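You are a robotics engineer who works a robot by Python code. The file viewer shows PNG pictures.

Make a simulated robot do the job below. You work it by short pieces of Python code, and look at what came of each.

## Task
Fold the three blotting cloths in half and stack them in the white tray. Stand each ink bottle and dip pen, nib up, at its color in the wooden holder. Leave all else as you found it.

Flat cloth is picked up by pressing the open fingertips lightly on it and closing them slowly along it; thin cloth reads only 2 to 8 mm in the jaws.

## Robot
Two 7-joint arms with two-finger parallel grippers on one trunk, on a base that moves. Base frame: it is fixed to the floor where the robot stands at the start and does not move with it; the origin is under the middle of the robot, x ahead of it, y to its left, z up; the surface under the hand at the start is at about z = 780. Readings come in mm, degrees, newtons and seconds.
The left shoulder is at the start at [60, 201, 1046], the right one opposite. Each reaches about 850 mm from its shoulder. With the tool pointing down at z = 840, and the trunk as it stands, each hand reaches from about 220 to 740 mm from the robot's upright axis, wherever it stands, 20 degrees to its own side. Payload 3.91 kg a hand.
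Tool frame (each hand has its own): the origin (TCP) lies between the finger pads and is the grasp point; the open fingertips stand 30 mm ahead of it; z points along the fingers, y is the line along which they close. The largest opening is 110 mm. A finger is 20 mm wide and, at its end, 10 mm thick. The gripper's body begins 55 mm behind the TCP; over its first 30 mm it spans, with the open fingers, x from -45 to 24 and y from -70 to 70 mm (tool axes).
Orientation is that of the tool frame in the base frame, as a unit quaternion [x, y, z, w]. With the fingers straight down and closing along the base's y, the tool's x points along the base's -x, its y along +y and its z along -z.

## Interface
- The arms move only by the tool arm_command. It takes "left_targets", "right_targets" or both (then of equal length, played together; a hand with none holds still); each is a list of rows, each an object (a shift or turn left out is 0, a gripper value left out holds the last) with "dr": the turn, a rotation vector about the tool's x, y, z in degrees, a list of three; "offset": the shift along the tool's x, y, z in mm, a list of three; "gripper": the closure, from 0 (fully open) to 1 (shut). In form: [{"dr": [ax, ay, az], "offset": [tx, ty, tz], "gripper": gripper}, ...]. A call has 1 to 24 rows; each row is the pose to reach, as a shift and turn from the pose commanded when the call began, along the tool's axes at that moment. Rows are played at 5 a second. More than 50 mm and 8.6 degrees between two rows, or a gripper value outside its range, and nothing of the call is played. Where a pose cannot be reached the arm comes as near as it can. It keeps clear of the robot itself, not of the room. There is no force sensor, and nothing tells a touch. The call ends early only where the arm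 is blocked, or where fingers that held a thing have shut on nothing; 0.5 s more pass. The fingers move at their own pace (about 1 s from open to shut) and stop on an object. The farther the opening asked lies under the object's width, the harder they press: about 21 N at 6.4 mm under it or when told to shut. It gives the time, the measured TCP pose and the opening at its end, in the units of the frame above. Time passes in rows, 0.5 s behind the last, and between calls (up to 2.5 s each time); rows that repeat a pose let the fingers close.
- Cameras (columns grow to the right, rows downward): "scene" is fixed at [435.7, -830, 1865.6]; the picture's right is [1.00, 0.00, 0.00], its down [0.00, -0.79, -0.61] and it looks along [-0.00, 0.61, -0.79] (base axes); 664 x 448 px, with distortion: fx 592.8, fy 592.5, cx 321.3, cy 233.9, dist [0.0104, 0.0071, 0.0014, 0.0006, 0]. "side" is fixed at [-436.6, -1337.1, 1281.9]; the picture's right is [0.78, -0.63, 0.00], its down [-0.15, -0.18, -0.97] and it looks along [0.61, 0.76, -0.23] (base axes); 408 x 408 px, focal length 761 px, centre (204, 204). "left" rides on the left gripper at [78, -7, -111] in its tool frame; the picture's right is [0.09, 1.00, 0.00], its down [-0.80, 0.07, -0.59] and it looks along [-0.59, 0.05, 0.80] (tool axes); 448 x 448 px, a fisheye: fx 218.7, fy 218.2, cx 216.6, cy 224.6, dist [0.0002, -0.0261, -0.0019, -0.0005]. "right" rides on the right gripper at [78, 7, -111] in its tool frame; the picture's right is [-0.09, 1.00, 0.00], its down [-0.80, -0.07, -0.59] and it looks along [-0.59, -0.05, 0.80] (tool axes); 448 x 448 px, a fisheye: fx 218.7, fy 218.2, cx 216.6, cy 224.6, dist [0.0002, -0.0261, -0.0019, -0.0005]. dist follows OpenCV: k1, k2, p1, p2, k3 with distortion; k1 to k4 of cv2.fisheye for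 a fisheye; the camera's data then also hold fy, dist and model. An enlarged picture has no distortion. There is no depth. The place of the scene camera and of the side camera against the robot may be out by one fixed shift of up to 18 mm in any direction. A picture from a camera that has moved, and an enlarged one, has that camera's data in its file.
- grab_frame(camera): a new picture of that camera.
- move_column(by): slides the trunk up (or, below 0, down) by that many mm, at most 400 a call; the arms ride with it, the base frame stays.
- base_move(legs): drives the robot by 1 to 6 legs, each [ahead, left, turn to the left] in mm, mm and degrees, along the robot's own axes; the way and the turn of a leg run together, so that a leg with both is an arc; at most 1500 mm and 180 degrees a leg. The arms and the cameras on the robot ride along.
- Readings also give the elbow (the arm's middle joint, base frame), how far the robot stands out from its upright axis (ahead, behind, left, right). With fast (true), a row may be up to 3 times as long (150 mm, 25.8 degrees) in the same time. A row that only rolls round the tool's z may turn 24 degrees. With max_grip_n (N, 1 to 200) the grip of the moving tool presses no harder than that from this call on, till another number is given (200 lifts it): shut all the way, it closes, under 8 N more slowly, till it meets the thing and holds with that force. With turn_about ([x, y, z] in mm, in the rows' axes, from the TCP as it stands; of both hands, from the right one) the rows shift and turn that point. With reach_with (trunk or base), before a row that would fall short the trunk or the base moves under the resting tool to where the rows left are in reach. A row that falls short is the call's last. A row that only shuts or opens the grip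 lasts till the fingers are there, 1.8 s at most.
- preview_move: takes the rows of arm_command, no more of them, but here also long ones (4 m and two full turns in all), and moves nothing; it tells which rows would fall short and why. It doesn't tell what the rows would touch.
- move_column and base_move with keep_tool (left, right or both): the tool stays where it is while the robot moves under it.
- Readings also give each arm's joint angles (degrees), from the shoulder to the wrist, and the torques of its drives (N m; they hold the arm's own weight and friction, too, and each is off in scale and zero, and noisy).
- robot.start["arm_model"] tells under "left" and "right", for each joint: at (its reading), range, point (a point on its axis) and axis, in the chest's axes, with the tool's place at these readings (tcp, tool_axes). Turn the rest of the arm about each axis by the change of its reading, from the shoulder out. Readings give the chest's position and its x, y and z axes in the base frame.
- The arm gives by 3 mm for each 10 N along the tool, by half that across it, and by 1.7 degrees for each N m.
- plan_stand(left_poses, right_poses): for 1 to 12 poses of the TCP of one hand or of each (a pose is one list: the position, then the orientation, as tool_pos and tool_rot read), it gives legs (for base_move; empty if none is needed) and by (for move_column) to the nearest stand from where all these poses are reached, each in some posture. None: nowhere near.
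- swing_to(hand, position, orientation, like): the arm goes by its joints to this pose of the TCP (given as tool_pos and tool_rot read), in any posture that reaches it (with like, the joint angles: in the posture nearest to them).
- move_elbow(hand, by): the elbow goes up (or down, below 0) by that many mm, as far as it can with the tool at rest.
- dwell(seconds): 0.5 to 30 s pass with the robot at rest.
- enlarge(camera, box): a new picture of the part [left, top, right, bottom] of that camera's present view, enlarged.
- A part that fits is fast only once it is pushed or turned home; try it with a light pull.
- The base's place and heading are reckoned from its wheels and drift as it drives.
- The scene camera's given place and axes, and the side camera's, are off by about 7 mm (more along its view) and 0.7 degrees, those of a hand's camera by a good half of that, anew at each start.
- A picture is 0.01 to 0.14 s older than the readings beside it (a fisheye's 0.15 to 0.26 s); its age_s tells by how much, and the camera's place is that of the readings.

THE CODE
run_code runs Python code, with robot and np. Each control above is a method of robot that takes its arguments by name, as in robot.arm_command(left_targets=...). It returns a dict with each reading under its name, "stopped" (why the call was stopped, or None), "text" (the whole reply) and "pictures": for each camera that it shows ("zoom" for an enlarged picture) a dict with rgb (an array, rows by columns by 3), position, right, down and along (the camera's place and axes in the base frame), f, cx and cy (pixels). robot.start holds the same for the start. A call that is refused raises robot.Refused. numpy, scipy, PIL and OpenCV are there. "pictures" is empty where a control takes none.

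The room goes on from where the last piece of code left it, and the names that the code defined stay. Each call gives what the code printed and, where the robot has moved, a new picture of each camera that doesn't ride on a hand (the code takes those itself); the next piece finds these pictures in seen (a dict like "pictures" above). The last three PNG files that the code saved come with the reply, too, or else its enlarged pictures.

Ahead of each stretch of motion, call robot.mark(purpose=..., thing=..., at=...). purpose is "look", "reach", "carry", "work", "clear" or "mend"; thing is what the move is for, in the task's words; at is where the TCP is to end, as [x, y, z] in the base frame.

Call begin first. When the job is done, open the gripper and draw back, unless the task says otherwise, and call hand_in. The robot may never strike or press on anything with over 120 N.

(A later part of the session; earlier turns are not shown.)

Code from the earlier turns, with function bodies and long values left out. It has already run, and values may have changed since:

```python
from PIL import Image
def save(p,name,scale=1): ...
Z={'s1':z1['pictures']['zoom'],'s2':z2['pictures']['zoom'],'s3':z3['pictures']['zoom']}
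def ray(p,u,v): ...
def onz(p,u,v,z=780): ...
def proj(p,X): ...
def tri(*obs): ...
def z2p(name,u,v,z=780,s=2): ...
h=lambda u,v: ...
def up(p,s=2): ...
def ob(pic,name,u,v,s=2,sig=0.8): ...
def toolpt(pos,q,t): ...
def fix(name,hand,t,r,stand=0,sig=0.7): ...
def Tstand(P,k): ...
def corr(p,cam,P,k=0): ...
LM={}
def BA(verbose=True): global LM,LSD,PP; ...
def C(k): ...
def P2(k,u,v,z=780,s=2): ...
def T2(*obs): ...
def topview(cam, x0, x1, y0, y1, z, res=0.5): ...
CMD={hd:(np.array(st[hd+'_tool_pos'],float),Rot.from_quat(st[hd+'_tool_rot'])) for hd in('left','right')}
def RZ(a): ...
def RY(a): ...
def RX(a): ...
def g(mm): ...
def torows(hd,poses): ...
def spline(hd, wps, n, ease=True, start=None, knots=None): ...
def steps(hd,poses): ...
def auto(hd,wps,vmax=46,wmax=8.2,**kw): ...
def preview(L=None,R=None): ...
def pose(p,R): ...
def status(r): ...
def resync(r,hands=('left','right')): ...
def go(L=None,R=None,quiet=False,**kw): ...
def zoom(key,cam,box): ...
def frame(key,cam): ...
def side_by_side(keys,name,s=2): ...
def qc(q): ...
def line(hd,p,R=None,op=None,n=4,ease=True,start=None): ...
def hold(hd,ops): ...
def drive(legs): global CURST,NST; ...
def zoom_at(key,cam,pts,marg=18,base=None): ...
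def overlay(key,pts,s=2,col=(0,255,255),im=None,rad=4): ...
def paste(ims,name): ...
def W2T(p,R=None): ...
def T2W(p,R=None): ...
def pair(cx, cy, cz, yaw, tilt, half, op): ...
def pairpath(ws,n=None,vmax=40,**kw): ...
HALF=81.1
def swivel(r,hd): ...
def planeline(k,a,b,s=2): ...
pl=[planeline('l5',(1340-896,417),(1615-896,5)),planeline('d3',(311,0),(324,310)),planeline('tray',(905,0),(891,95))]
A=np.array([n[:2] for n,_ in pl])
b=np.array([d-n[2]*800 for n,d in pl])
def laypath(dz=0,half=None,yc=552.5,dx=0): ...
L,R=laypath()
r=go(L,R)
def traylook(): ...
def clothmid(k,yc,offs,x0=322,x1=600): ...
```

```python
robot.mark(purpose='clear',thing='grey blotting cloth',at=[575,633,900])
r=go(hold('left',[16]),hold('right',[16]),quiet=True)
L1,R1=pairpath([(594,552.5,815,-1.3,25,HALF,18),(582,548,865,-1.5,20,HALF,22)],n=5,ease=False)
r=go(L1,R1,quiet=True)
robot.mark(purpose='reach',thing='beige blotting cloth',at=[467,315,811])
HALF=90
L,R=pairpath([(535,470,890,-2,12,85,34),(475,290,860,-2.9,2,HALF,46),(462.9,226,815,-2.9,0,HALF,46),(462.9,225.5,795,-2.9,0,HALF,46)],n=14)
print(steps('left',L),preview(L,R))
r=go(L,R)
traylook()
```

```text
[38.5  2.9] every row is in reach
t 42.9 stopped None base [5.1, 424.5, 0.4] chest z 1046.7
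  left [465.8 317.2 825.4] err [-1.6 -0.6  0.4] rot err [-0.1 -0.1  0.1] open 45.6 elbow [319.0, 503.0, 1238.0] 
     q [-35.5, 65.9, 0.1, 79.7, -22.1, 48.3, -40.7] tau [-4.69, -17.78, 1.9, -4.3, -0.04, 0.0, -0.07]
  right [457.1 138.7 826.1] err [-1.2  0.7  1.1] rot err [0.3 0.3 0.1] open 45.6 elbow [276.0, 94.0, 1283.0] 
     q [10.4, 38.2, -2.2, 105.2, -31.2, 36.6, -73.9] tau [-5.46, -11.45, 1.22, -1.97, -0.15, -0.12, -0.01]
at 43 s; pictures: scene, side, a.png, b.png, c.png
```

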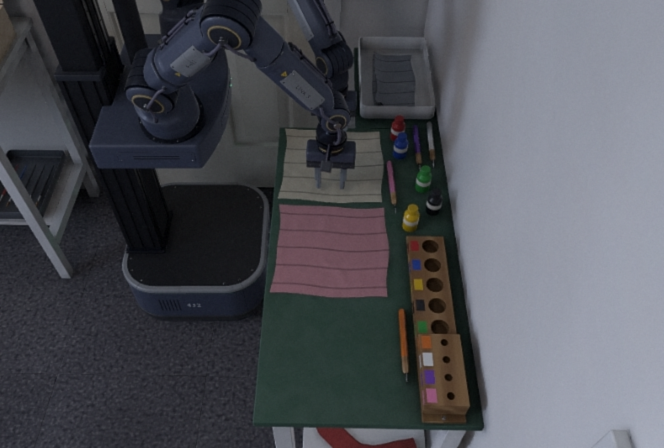

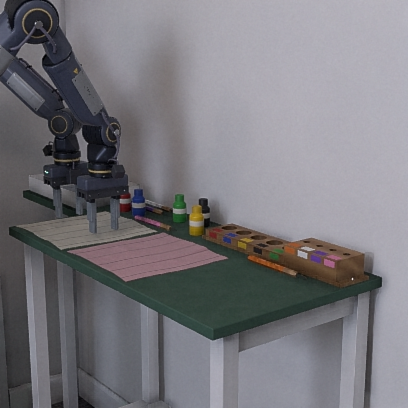

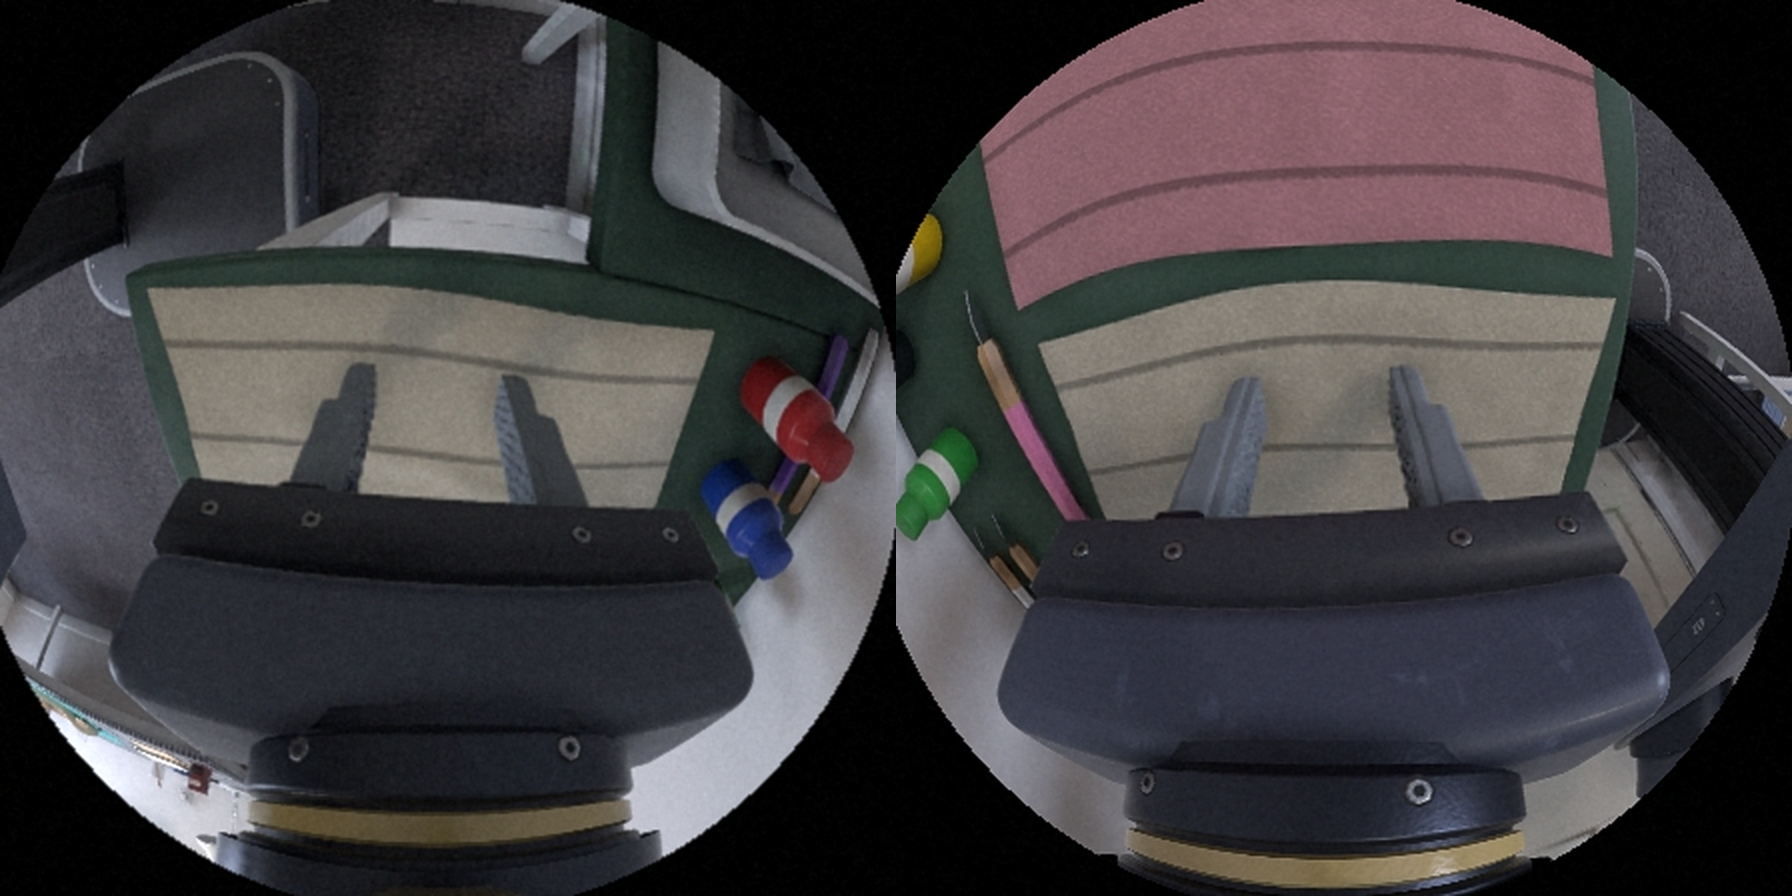

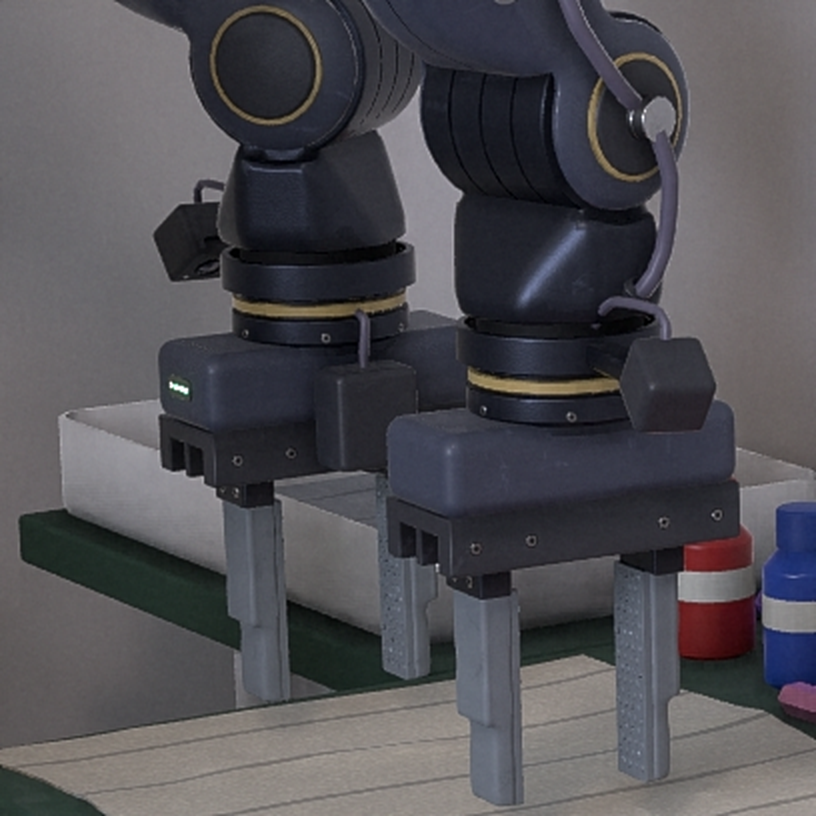

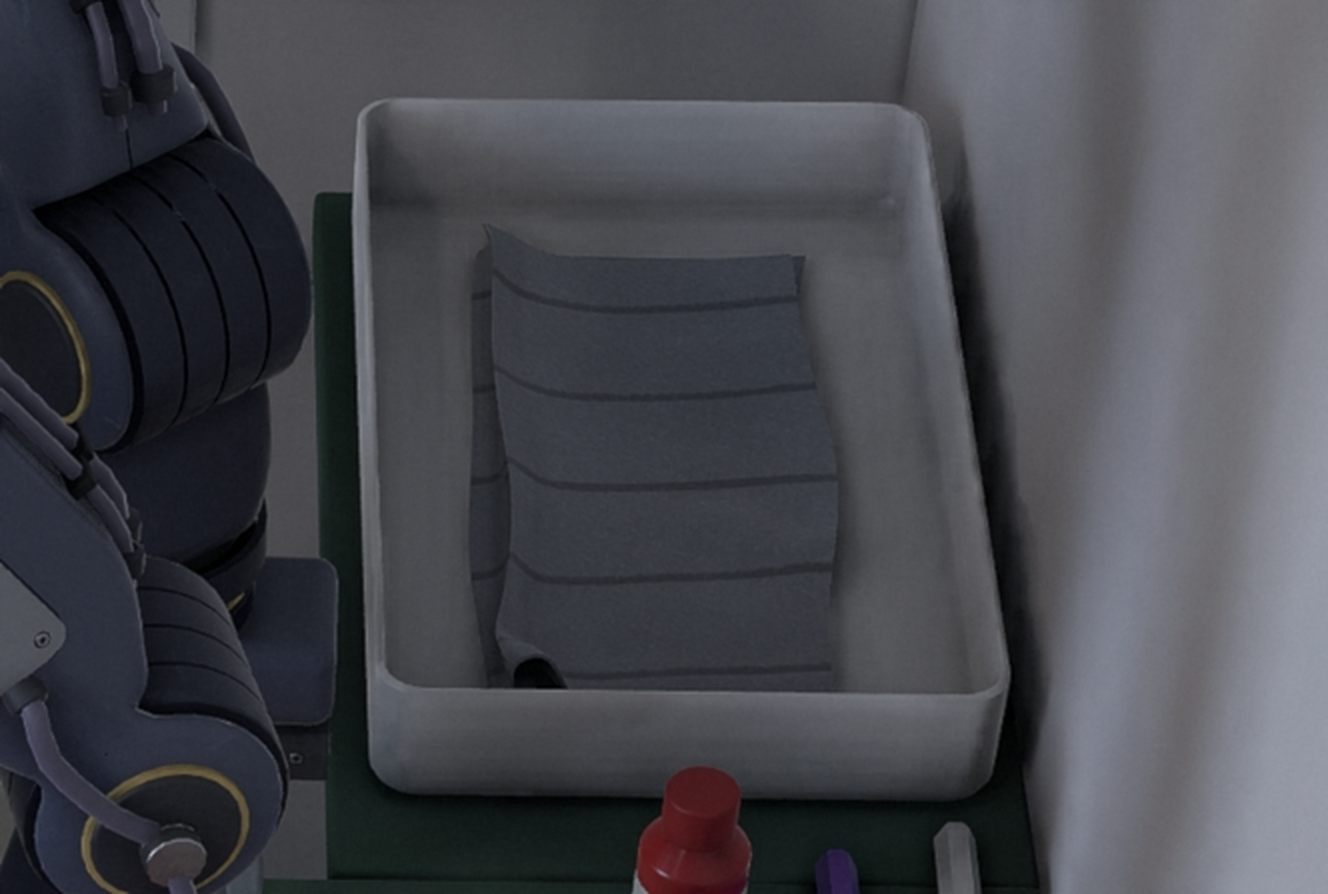

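```python
r4_=r
print([P2('t2',*q,z=786) for q in [(805,256),(793,256),(475,255),(470,520),(838,480),(830,668)]])
zoom('t3','left',[330,30,430,120]);zoom('t4','scene',[365,48,425,110]);zoom('t5','side',[45,165,105,205])
def bright(key,gain=1.8,s=2):
    a=np.asarray(Z[key]['rgb']).astype(float); a=np.clip(a*gain,0,255).astype(np.uint8); im=Image.fromarray(a); return im.resize((im.width*s,im.height*s),Image.LANCZOS)
bright('t3',2.2).save('a.png');bright('t4').save('b.png');bright('t5',1.5).save('c.png')
```

```text
[array([707.2, 674.1, 786. ]), array([703. , 674.1, 786. ]), array([590.8, 675.4, 786. ]), array([581. , 528.5, 786. ]), array([706.5, 549. , 786. ]), array([694.3, 452.2, 786. ])]
at 43 s; pictures: a.png, b.png, c.png
```

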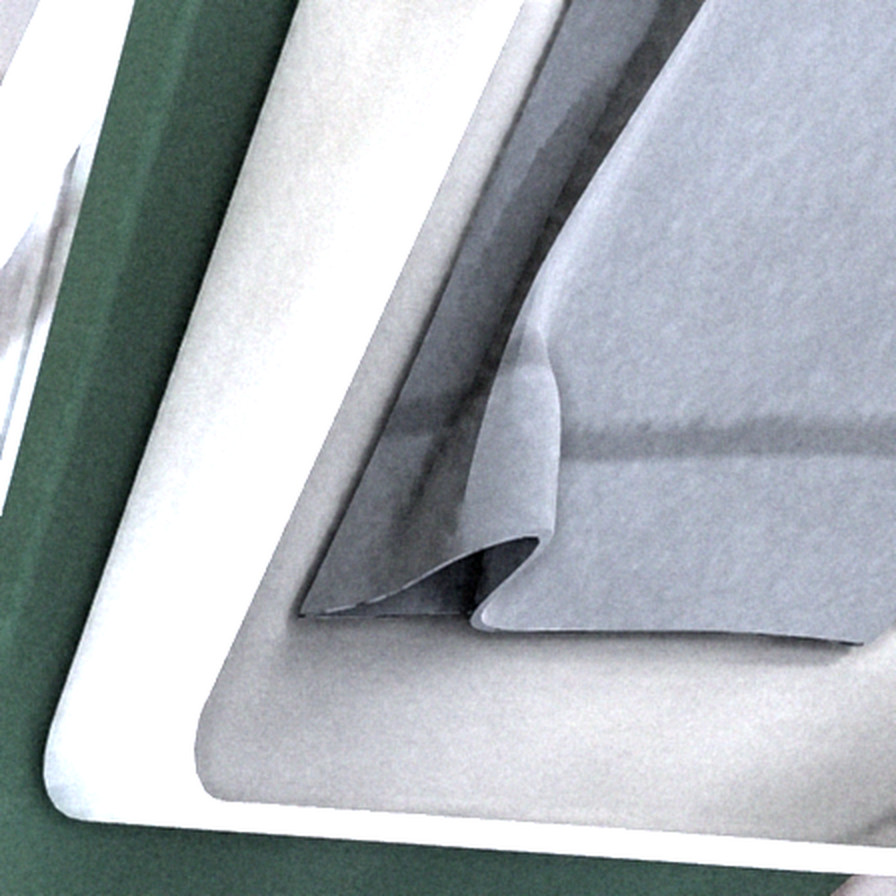

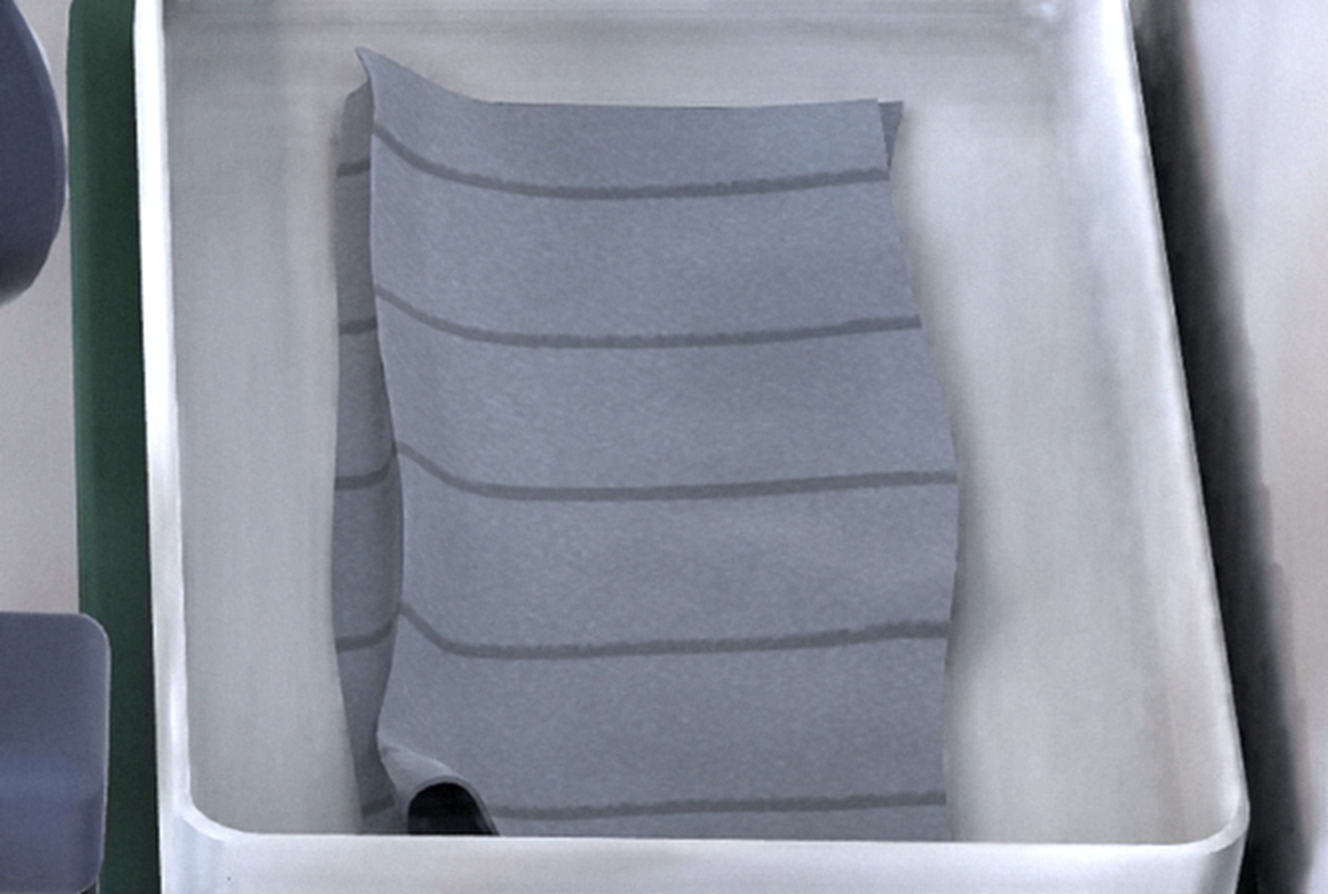

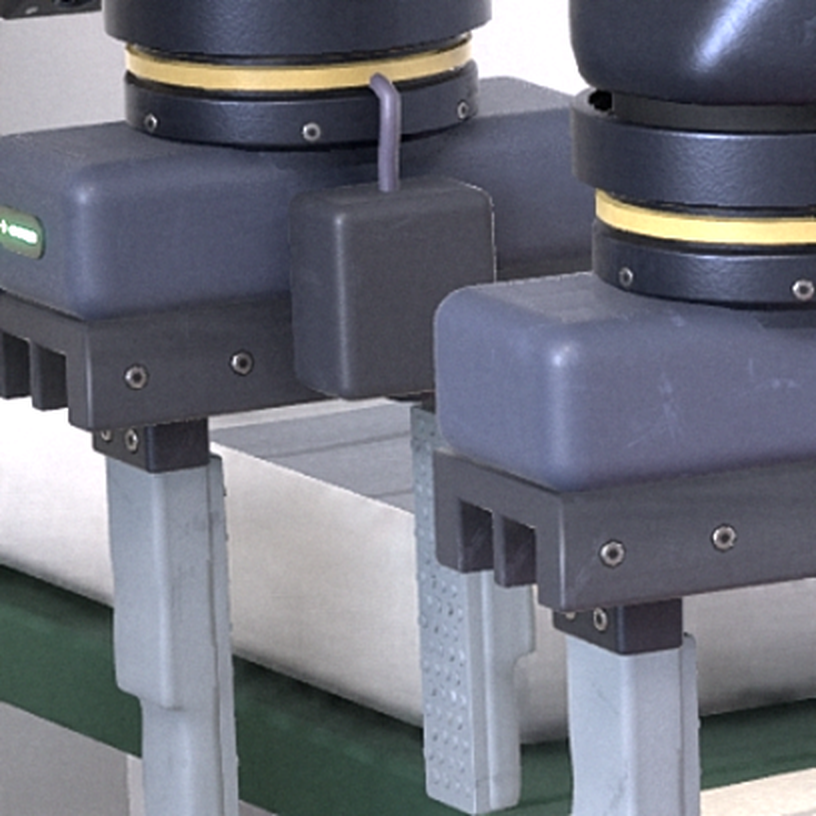

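```python
# pictures for later calibration of bottles and pens
zoom('l6','left',[335,150,445,305]);zoom('r9','right',[0,95,110,290])
def pinch(cx,cy,yaw,op=46):
    P=[pair(cx,cy,z,yaw,0,HALF,op) for z in (786,780.8,778.2)]
    r=go([(p[0][0],p[0][1],g(op)) for p in P],[(p[1][0],p[1][1],g(op)) for p in P],quiet=True)
    e=[r[hd+'_tool_pos'][2]-CMD[hd][0][2] for hd in('left','right')]; print('press',np.round(e,1))
    if min(e)<1.8 or max(e)>5: status(r); return None
    ops=[38,30,22,14,7,0]
    r=go(hold('left',ops),hold('right',ops),quiet=True); print('openings',r['left_opening'],r['right_opening'])
    return r
robot.mark(purpose='work',thing='beige blotting cloth',at=[467,315,985])
r=pinch(463.3,225.5,-2.9)
if r and min(r['left_opening'],r['right_opening'])>1.5:
    L,R=pairpath([(463.3,226,900,-2.9,0,HALF+.5,0),(468,240,960,-2.9,0,HALF+1,0)],n=10)
    r=go(L,R)
frame('L2','left');frame('R2','right');side_by_side(['L2','R2'],'a.png')
zoom('t','side',[40,110,160,230]);side_by_side(['t'],'b.png',2)
```

```text
press [3. 3.]
openings 2.3 7.0
t 54.4 stopped None base [5.1, 424.5, 0.4] chest z 1046.3
  left [471.6 333.1 991.1] err [-1.  -0.2  1.1] rot err [-0.2 -0.1 -0. ] open 2.3 elbow [271.0, 551.0, 1306.0] 
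     q [-37.8, 49.6, 2.0, 74.9, -18.0, 69.2, -45.4] tau [-4.42, -15.02, 1.57, -5.53, -0.22, 0.08, -0.01]
  right [462.1 151.9 991.2] err [-1.3  0.4  1.2] rot err [ 0.1 -0.1  0.3] open 2.7 elbow [187.0, 102.0, 1341.0] 
     q [5.0, 20.4, 3.9, 98.7, -24.2, 62.5, -77.0] tau [-4.22, -9.49, 1.71, -4.12, -0.28, 0.02, 0.0]
at 55 s; pictures: scene, side, a.png, b.png
```

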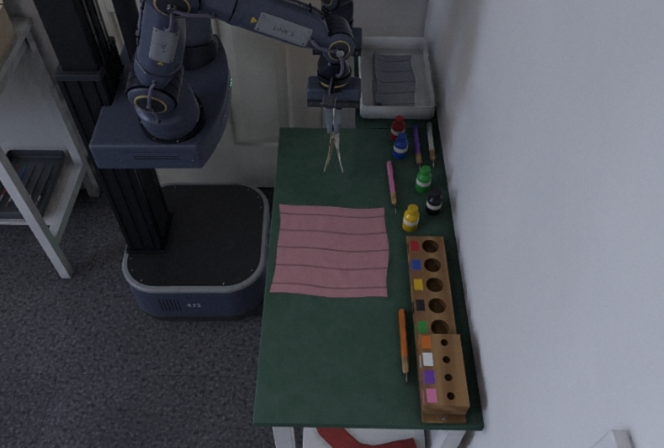

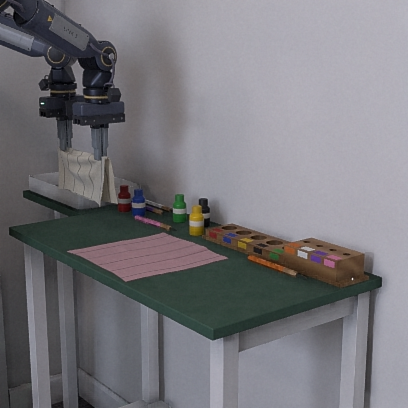

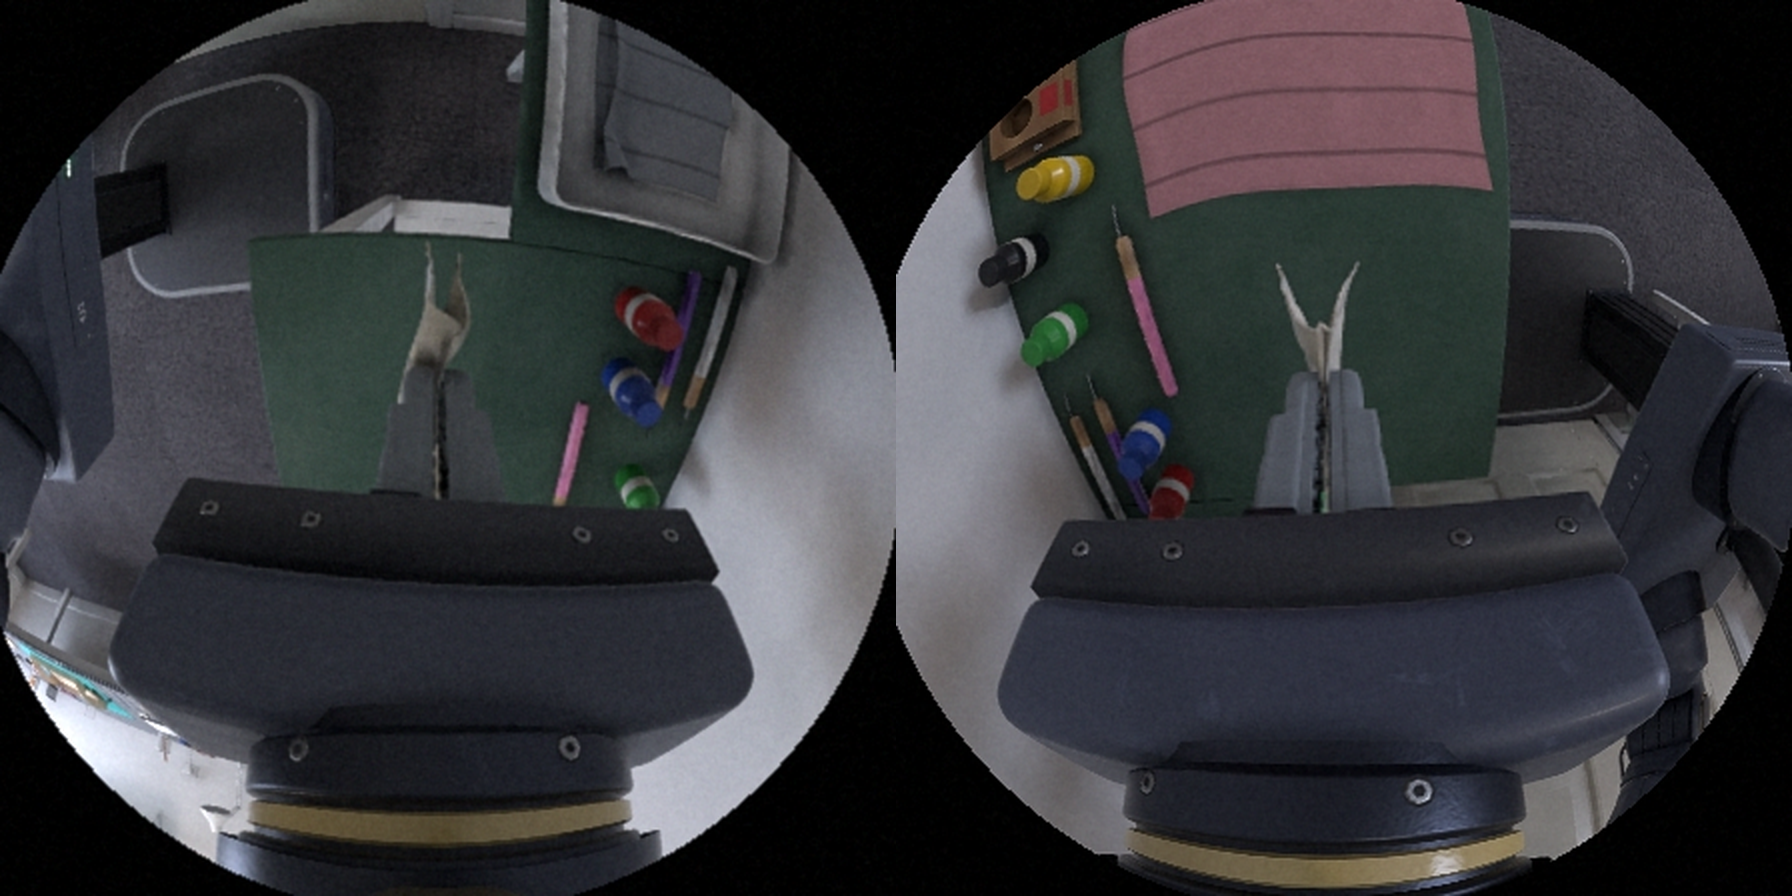

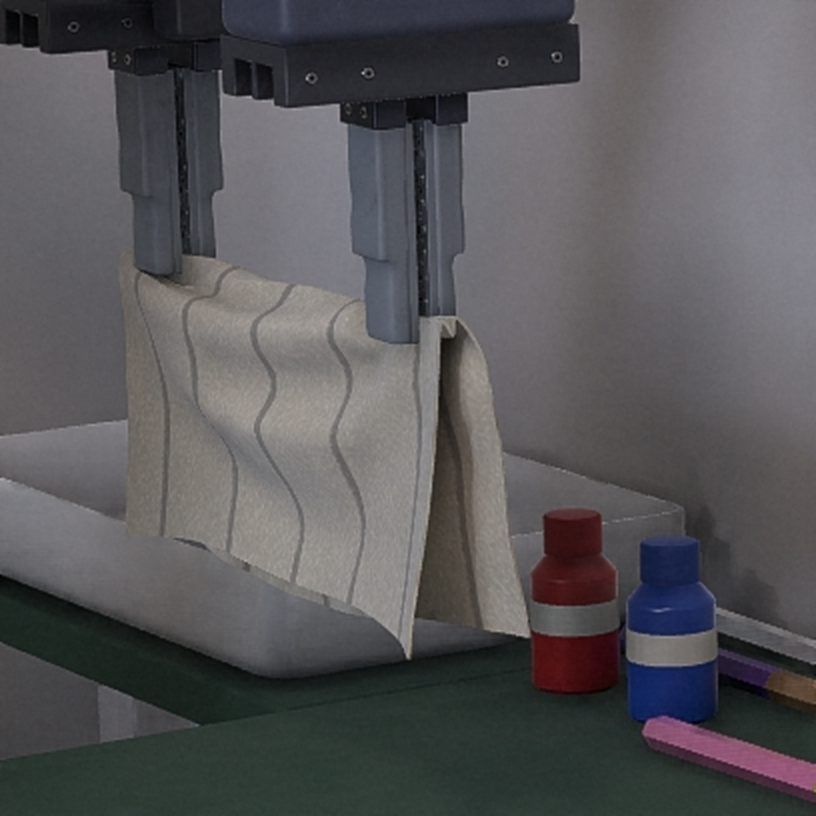

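```python
r5_=r
zoom('l7','left',[270,125,380,260]);zoom('r10','right',[35,60,150,200]);zoom('r11','right',[55,160,155,265])
zoom('t2','scene',[300,95,375,180])
side_by_side(['l7','r10'],'a.png');side_by_side(['l6','r9'],'b.png');side_by_side(['t2'],'c.png')
```

```text
at 55 s; pictures: a.png, b.png, c.png
```

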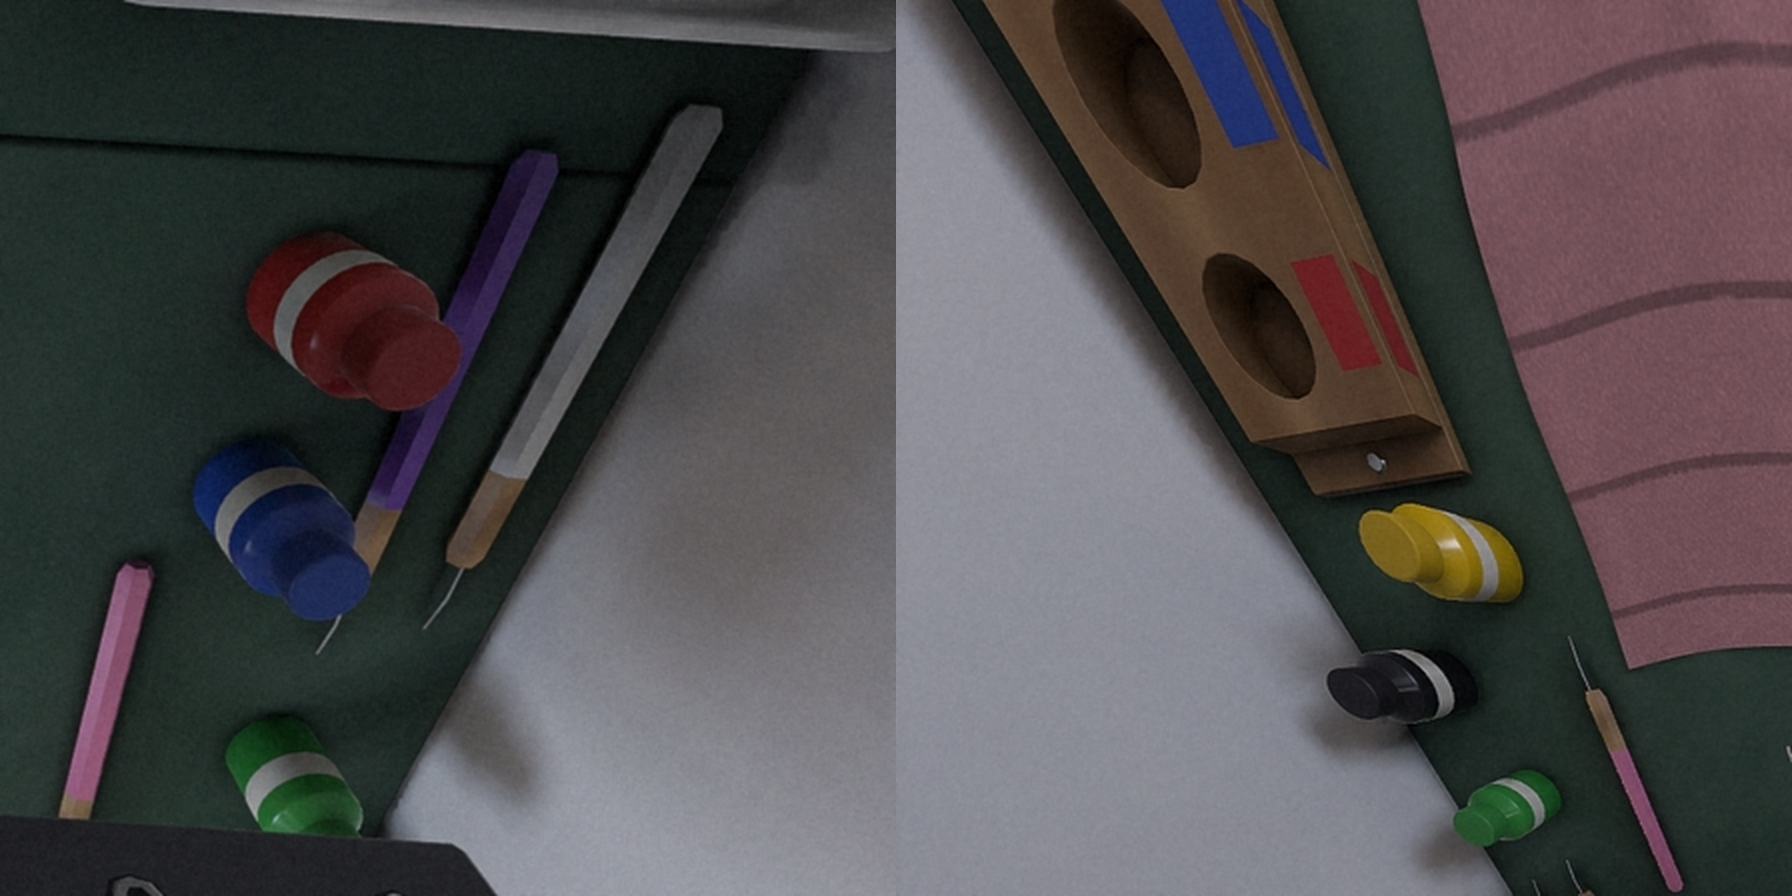

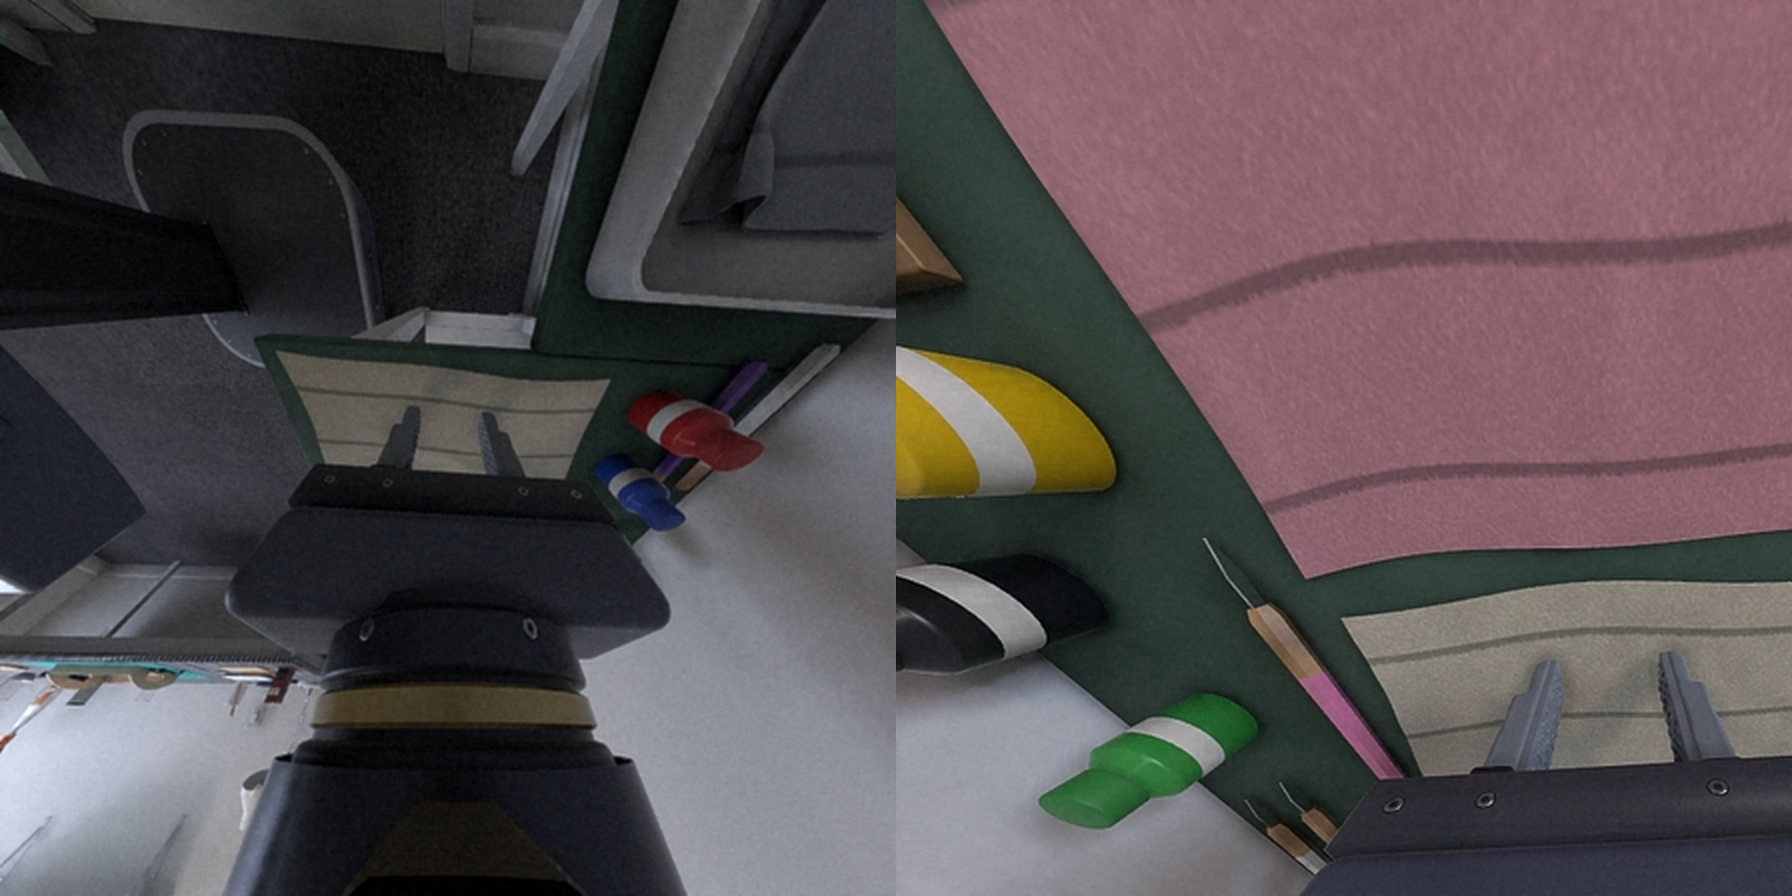

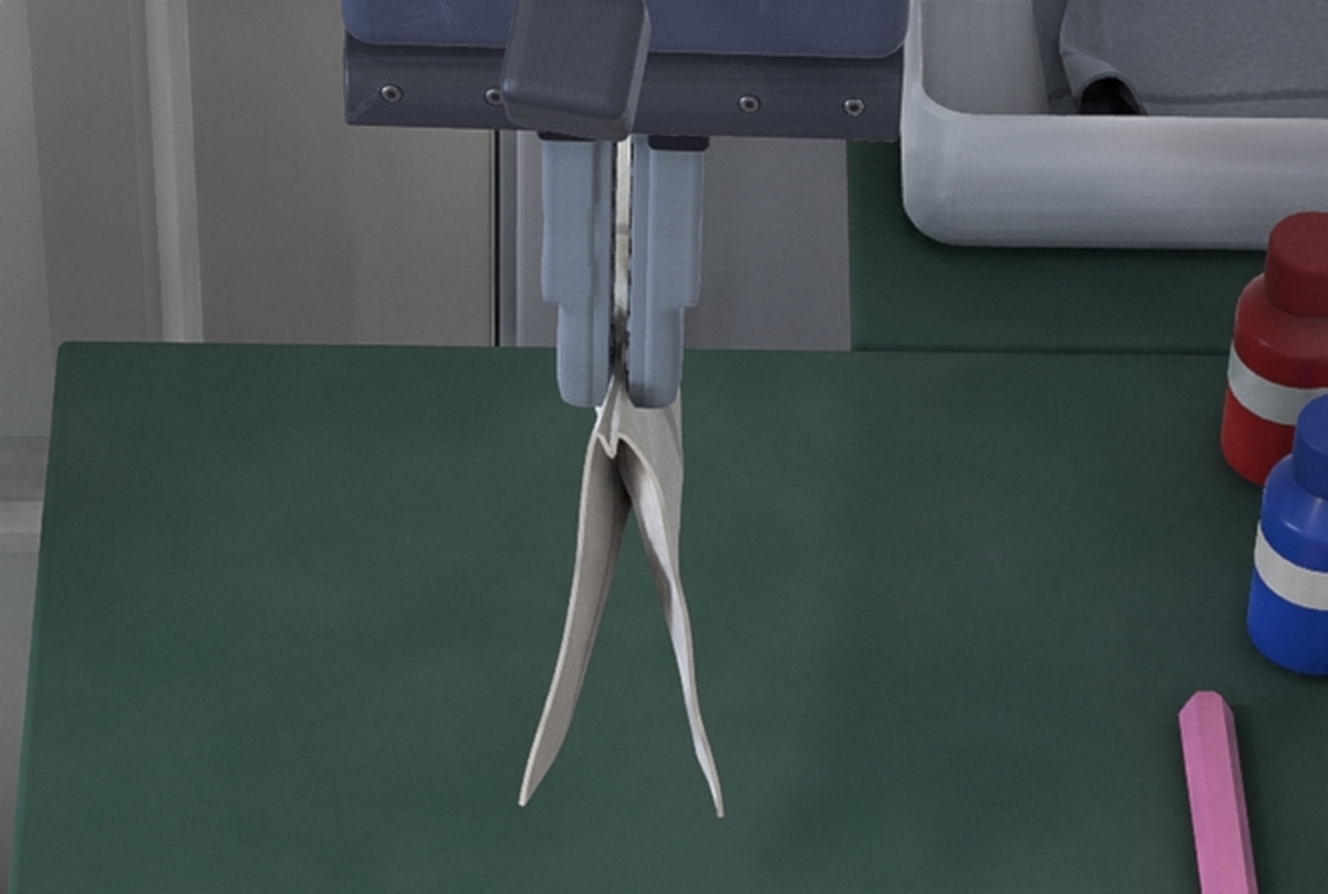

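```python
print(T2(('t',408,660,2),('t2',521,805,2)),T2(('t',528,637,2),('t2',721,817,2)))
ob('l7','cap_red',414,364,sig=1.2);ob('l7','cap_blue',330,586,sig=1.2)
ob('r10','cap_yellow',1390-896,546,sig=1.5);ob('r10','cap_black',1355-896,693,sig=1.2);ob('r10','cap_green',1475-896,827,sig=1.2);ob('r10','p_fl',1629-896,669)
ob('r10','lab_red',*qc([(1291-896,262),(1332-896,254),(1380-896,364),(1342-896,371)]))
ob('r9','p_fl',1307-896,579);ob('r9','b_fr',1342-896,618)
ob('r9','nib_pink',1205-896,539);ob('r10','nib_pink',1570-896,637);ob('s1','nib_pink',255,361,s=1);ob('l4','nib_pink',605,882);ob('d1','nib_pink',453,516)
ob('l7','nib_purple',317,654);ob('r9','nib_purple',1281-896,783);ob('l4','nib_purple',774,708);ob('d1','nib_purple',397,424)
ob('l7','nib_white',423,629);ob('r9','nib_white',1246-896,800);ob('s1','nib_white',376,217,s=1);ob('l4','nib_white',841,688)
ob('r5','nib_orange',707,470);ob('s3','nib_orange',247,288,s=1);ob('d2','nib_orange',392,531)
ob('r8','b_fl',483,341)
BA()
for n in LM:
    if n[:3] in('cap','nib'): print(n,LM[n],LSD[n])
robot.mark(purpose='carry',thing='beige blotting cloth',at=[590,643,828])
HALF=91
L,R=pairpath([(510,400,975,-2,8,HALF,0),(600,530,970,-1.3,18,HALF,0),(672,552,950,-1.3,25,HALF,0),(698,552,921,-1.3,25,HALF,0)],n=18)
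pv=preview(L,R);print(steps('left',L),pv)
if 'every row' in pv:
    r=go(L,R);print(r['stands out'],swivel(r,'left'))
    frame('L2','left');frame('R2','right');side_by_side(['L2','R2'],'a.png')
    zoom('t','side',[40,110,150,210]);side_by_side(['t'],'b.png',2)
    zoom('t2','scene',[345,20,455,125]);side_by_side(['t2'],'c.png',2)
```

```text
(array([441.7, 124.6, 857.3]), [0.1, 0.1]) (array([486. , 119. , 859.4]), [0.1, 0.1])
scene [ 0.06  1.16 -6.78  0.06  0.06  0.35]
side [-0.57  1.62  4.25 -0.25 -0.15  0.14]
left [-1.42  1.16 -5.99  0.24 -0.22  0.1 ]
right [-0.41 -1.11 -1.17  0.07  0.41 -0.27]
shift [ 1.34 -6.91 -6.38] cloth z 780.7 +- 0.5 stands [[ 0.24 -2.52 -0.04]] rms 0.42
cap_black [699.9  68.8 847. ] [0.7 0.8 0.9]
cap_blue [637.6 258.  847.1] [0.6 0.8 0.8]
cap_green [683.  142.4 846.9] [0.7 1.  0.9]
cap_red [635.7 323.  846.8] [0.6 0.8 0.8]
cap_yellow [641.1  20.8 847.6] [0.6 0.7 0.8]
nib_orange [ 599.2 -376.2  785.1] [0.5 0.6 0.8]
nib_pink [612.2  58.4 784.3] [0.6 0.6 0.7]
nib_purple [683.  192.6 785.4] [0.7 0.8 0.9]
nib_white [718.3 205.1 785.7] [0.7 0.8 0.9]
[30.6  2.6] every row is in reach
t 59.7 stopped None base [5.1, 424.5, 0.4] chest z 1046.3
  left [684.8 646.  949.2] err [-1.9  0.1  1. ] rot err [-0.1 -0.1  0.4] open 2.3 elbow [315.0, 692.0, 1267.0] 
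     q [-2.7, 47.1, -2.8, 69.2, -25.2, 40.5, -78.4] tau [-5.58, -17.17, 1.64, -5.86, -0.26, -0.51, -0.06]
  right [681.6 464.6 950.4] err [-1.1  0.6  2.2] rot err [0.1 0.  0.2] open 2.7 elbow [347.0, 292.0, 1225.0] 
     q [-24.7, 64.9, 4.1, 52.0, -40.4, 54.5, -45.6] tau [-6.55, -16.93, 1.2, -4.69, -0.48, -0.27, -0.07]
[700.0, 290.0, 330.0, 290.0] (np.float64(18.1), 537)
at 60 s; pictures: scene, side, a.png, b.png, c.png
```

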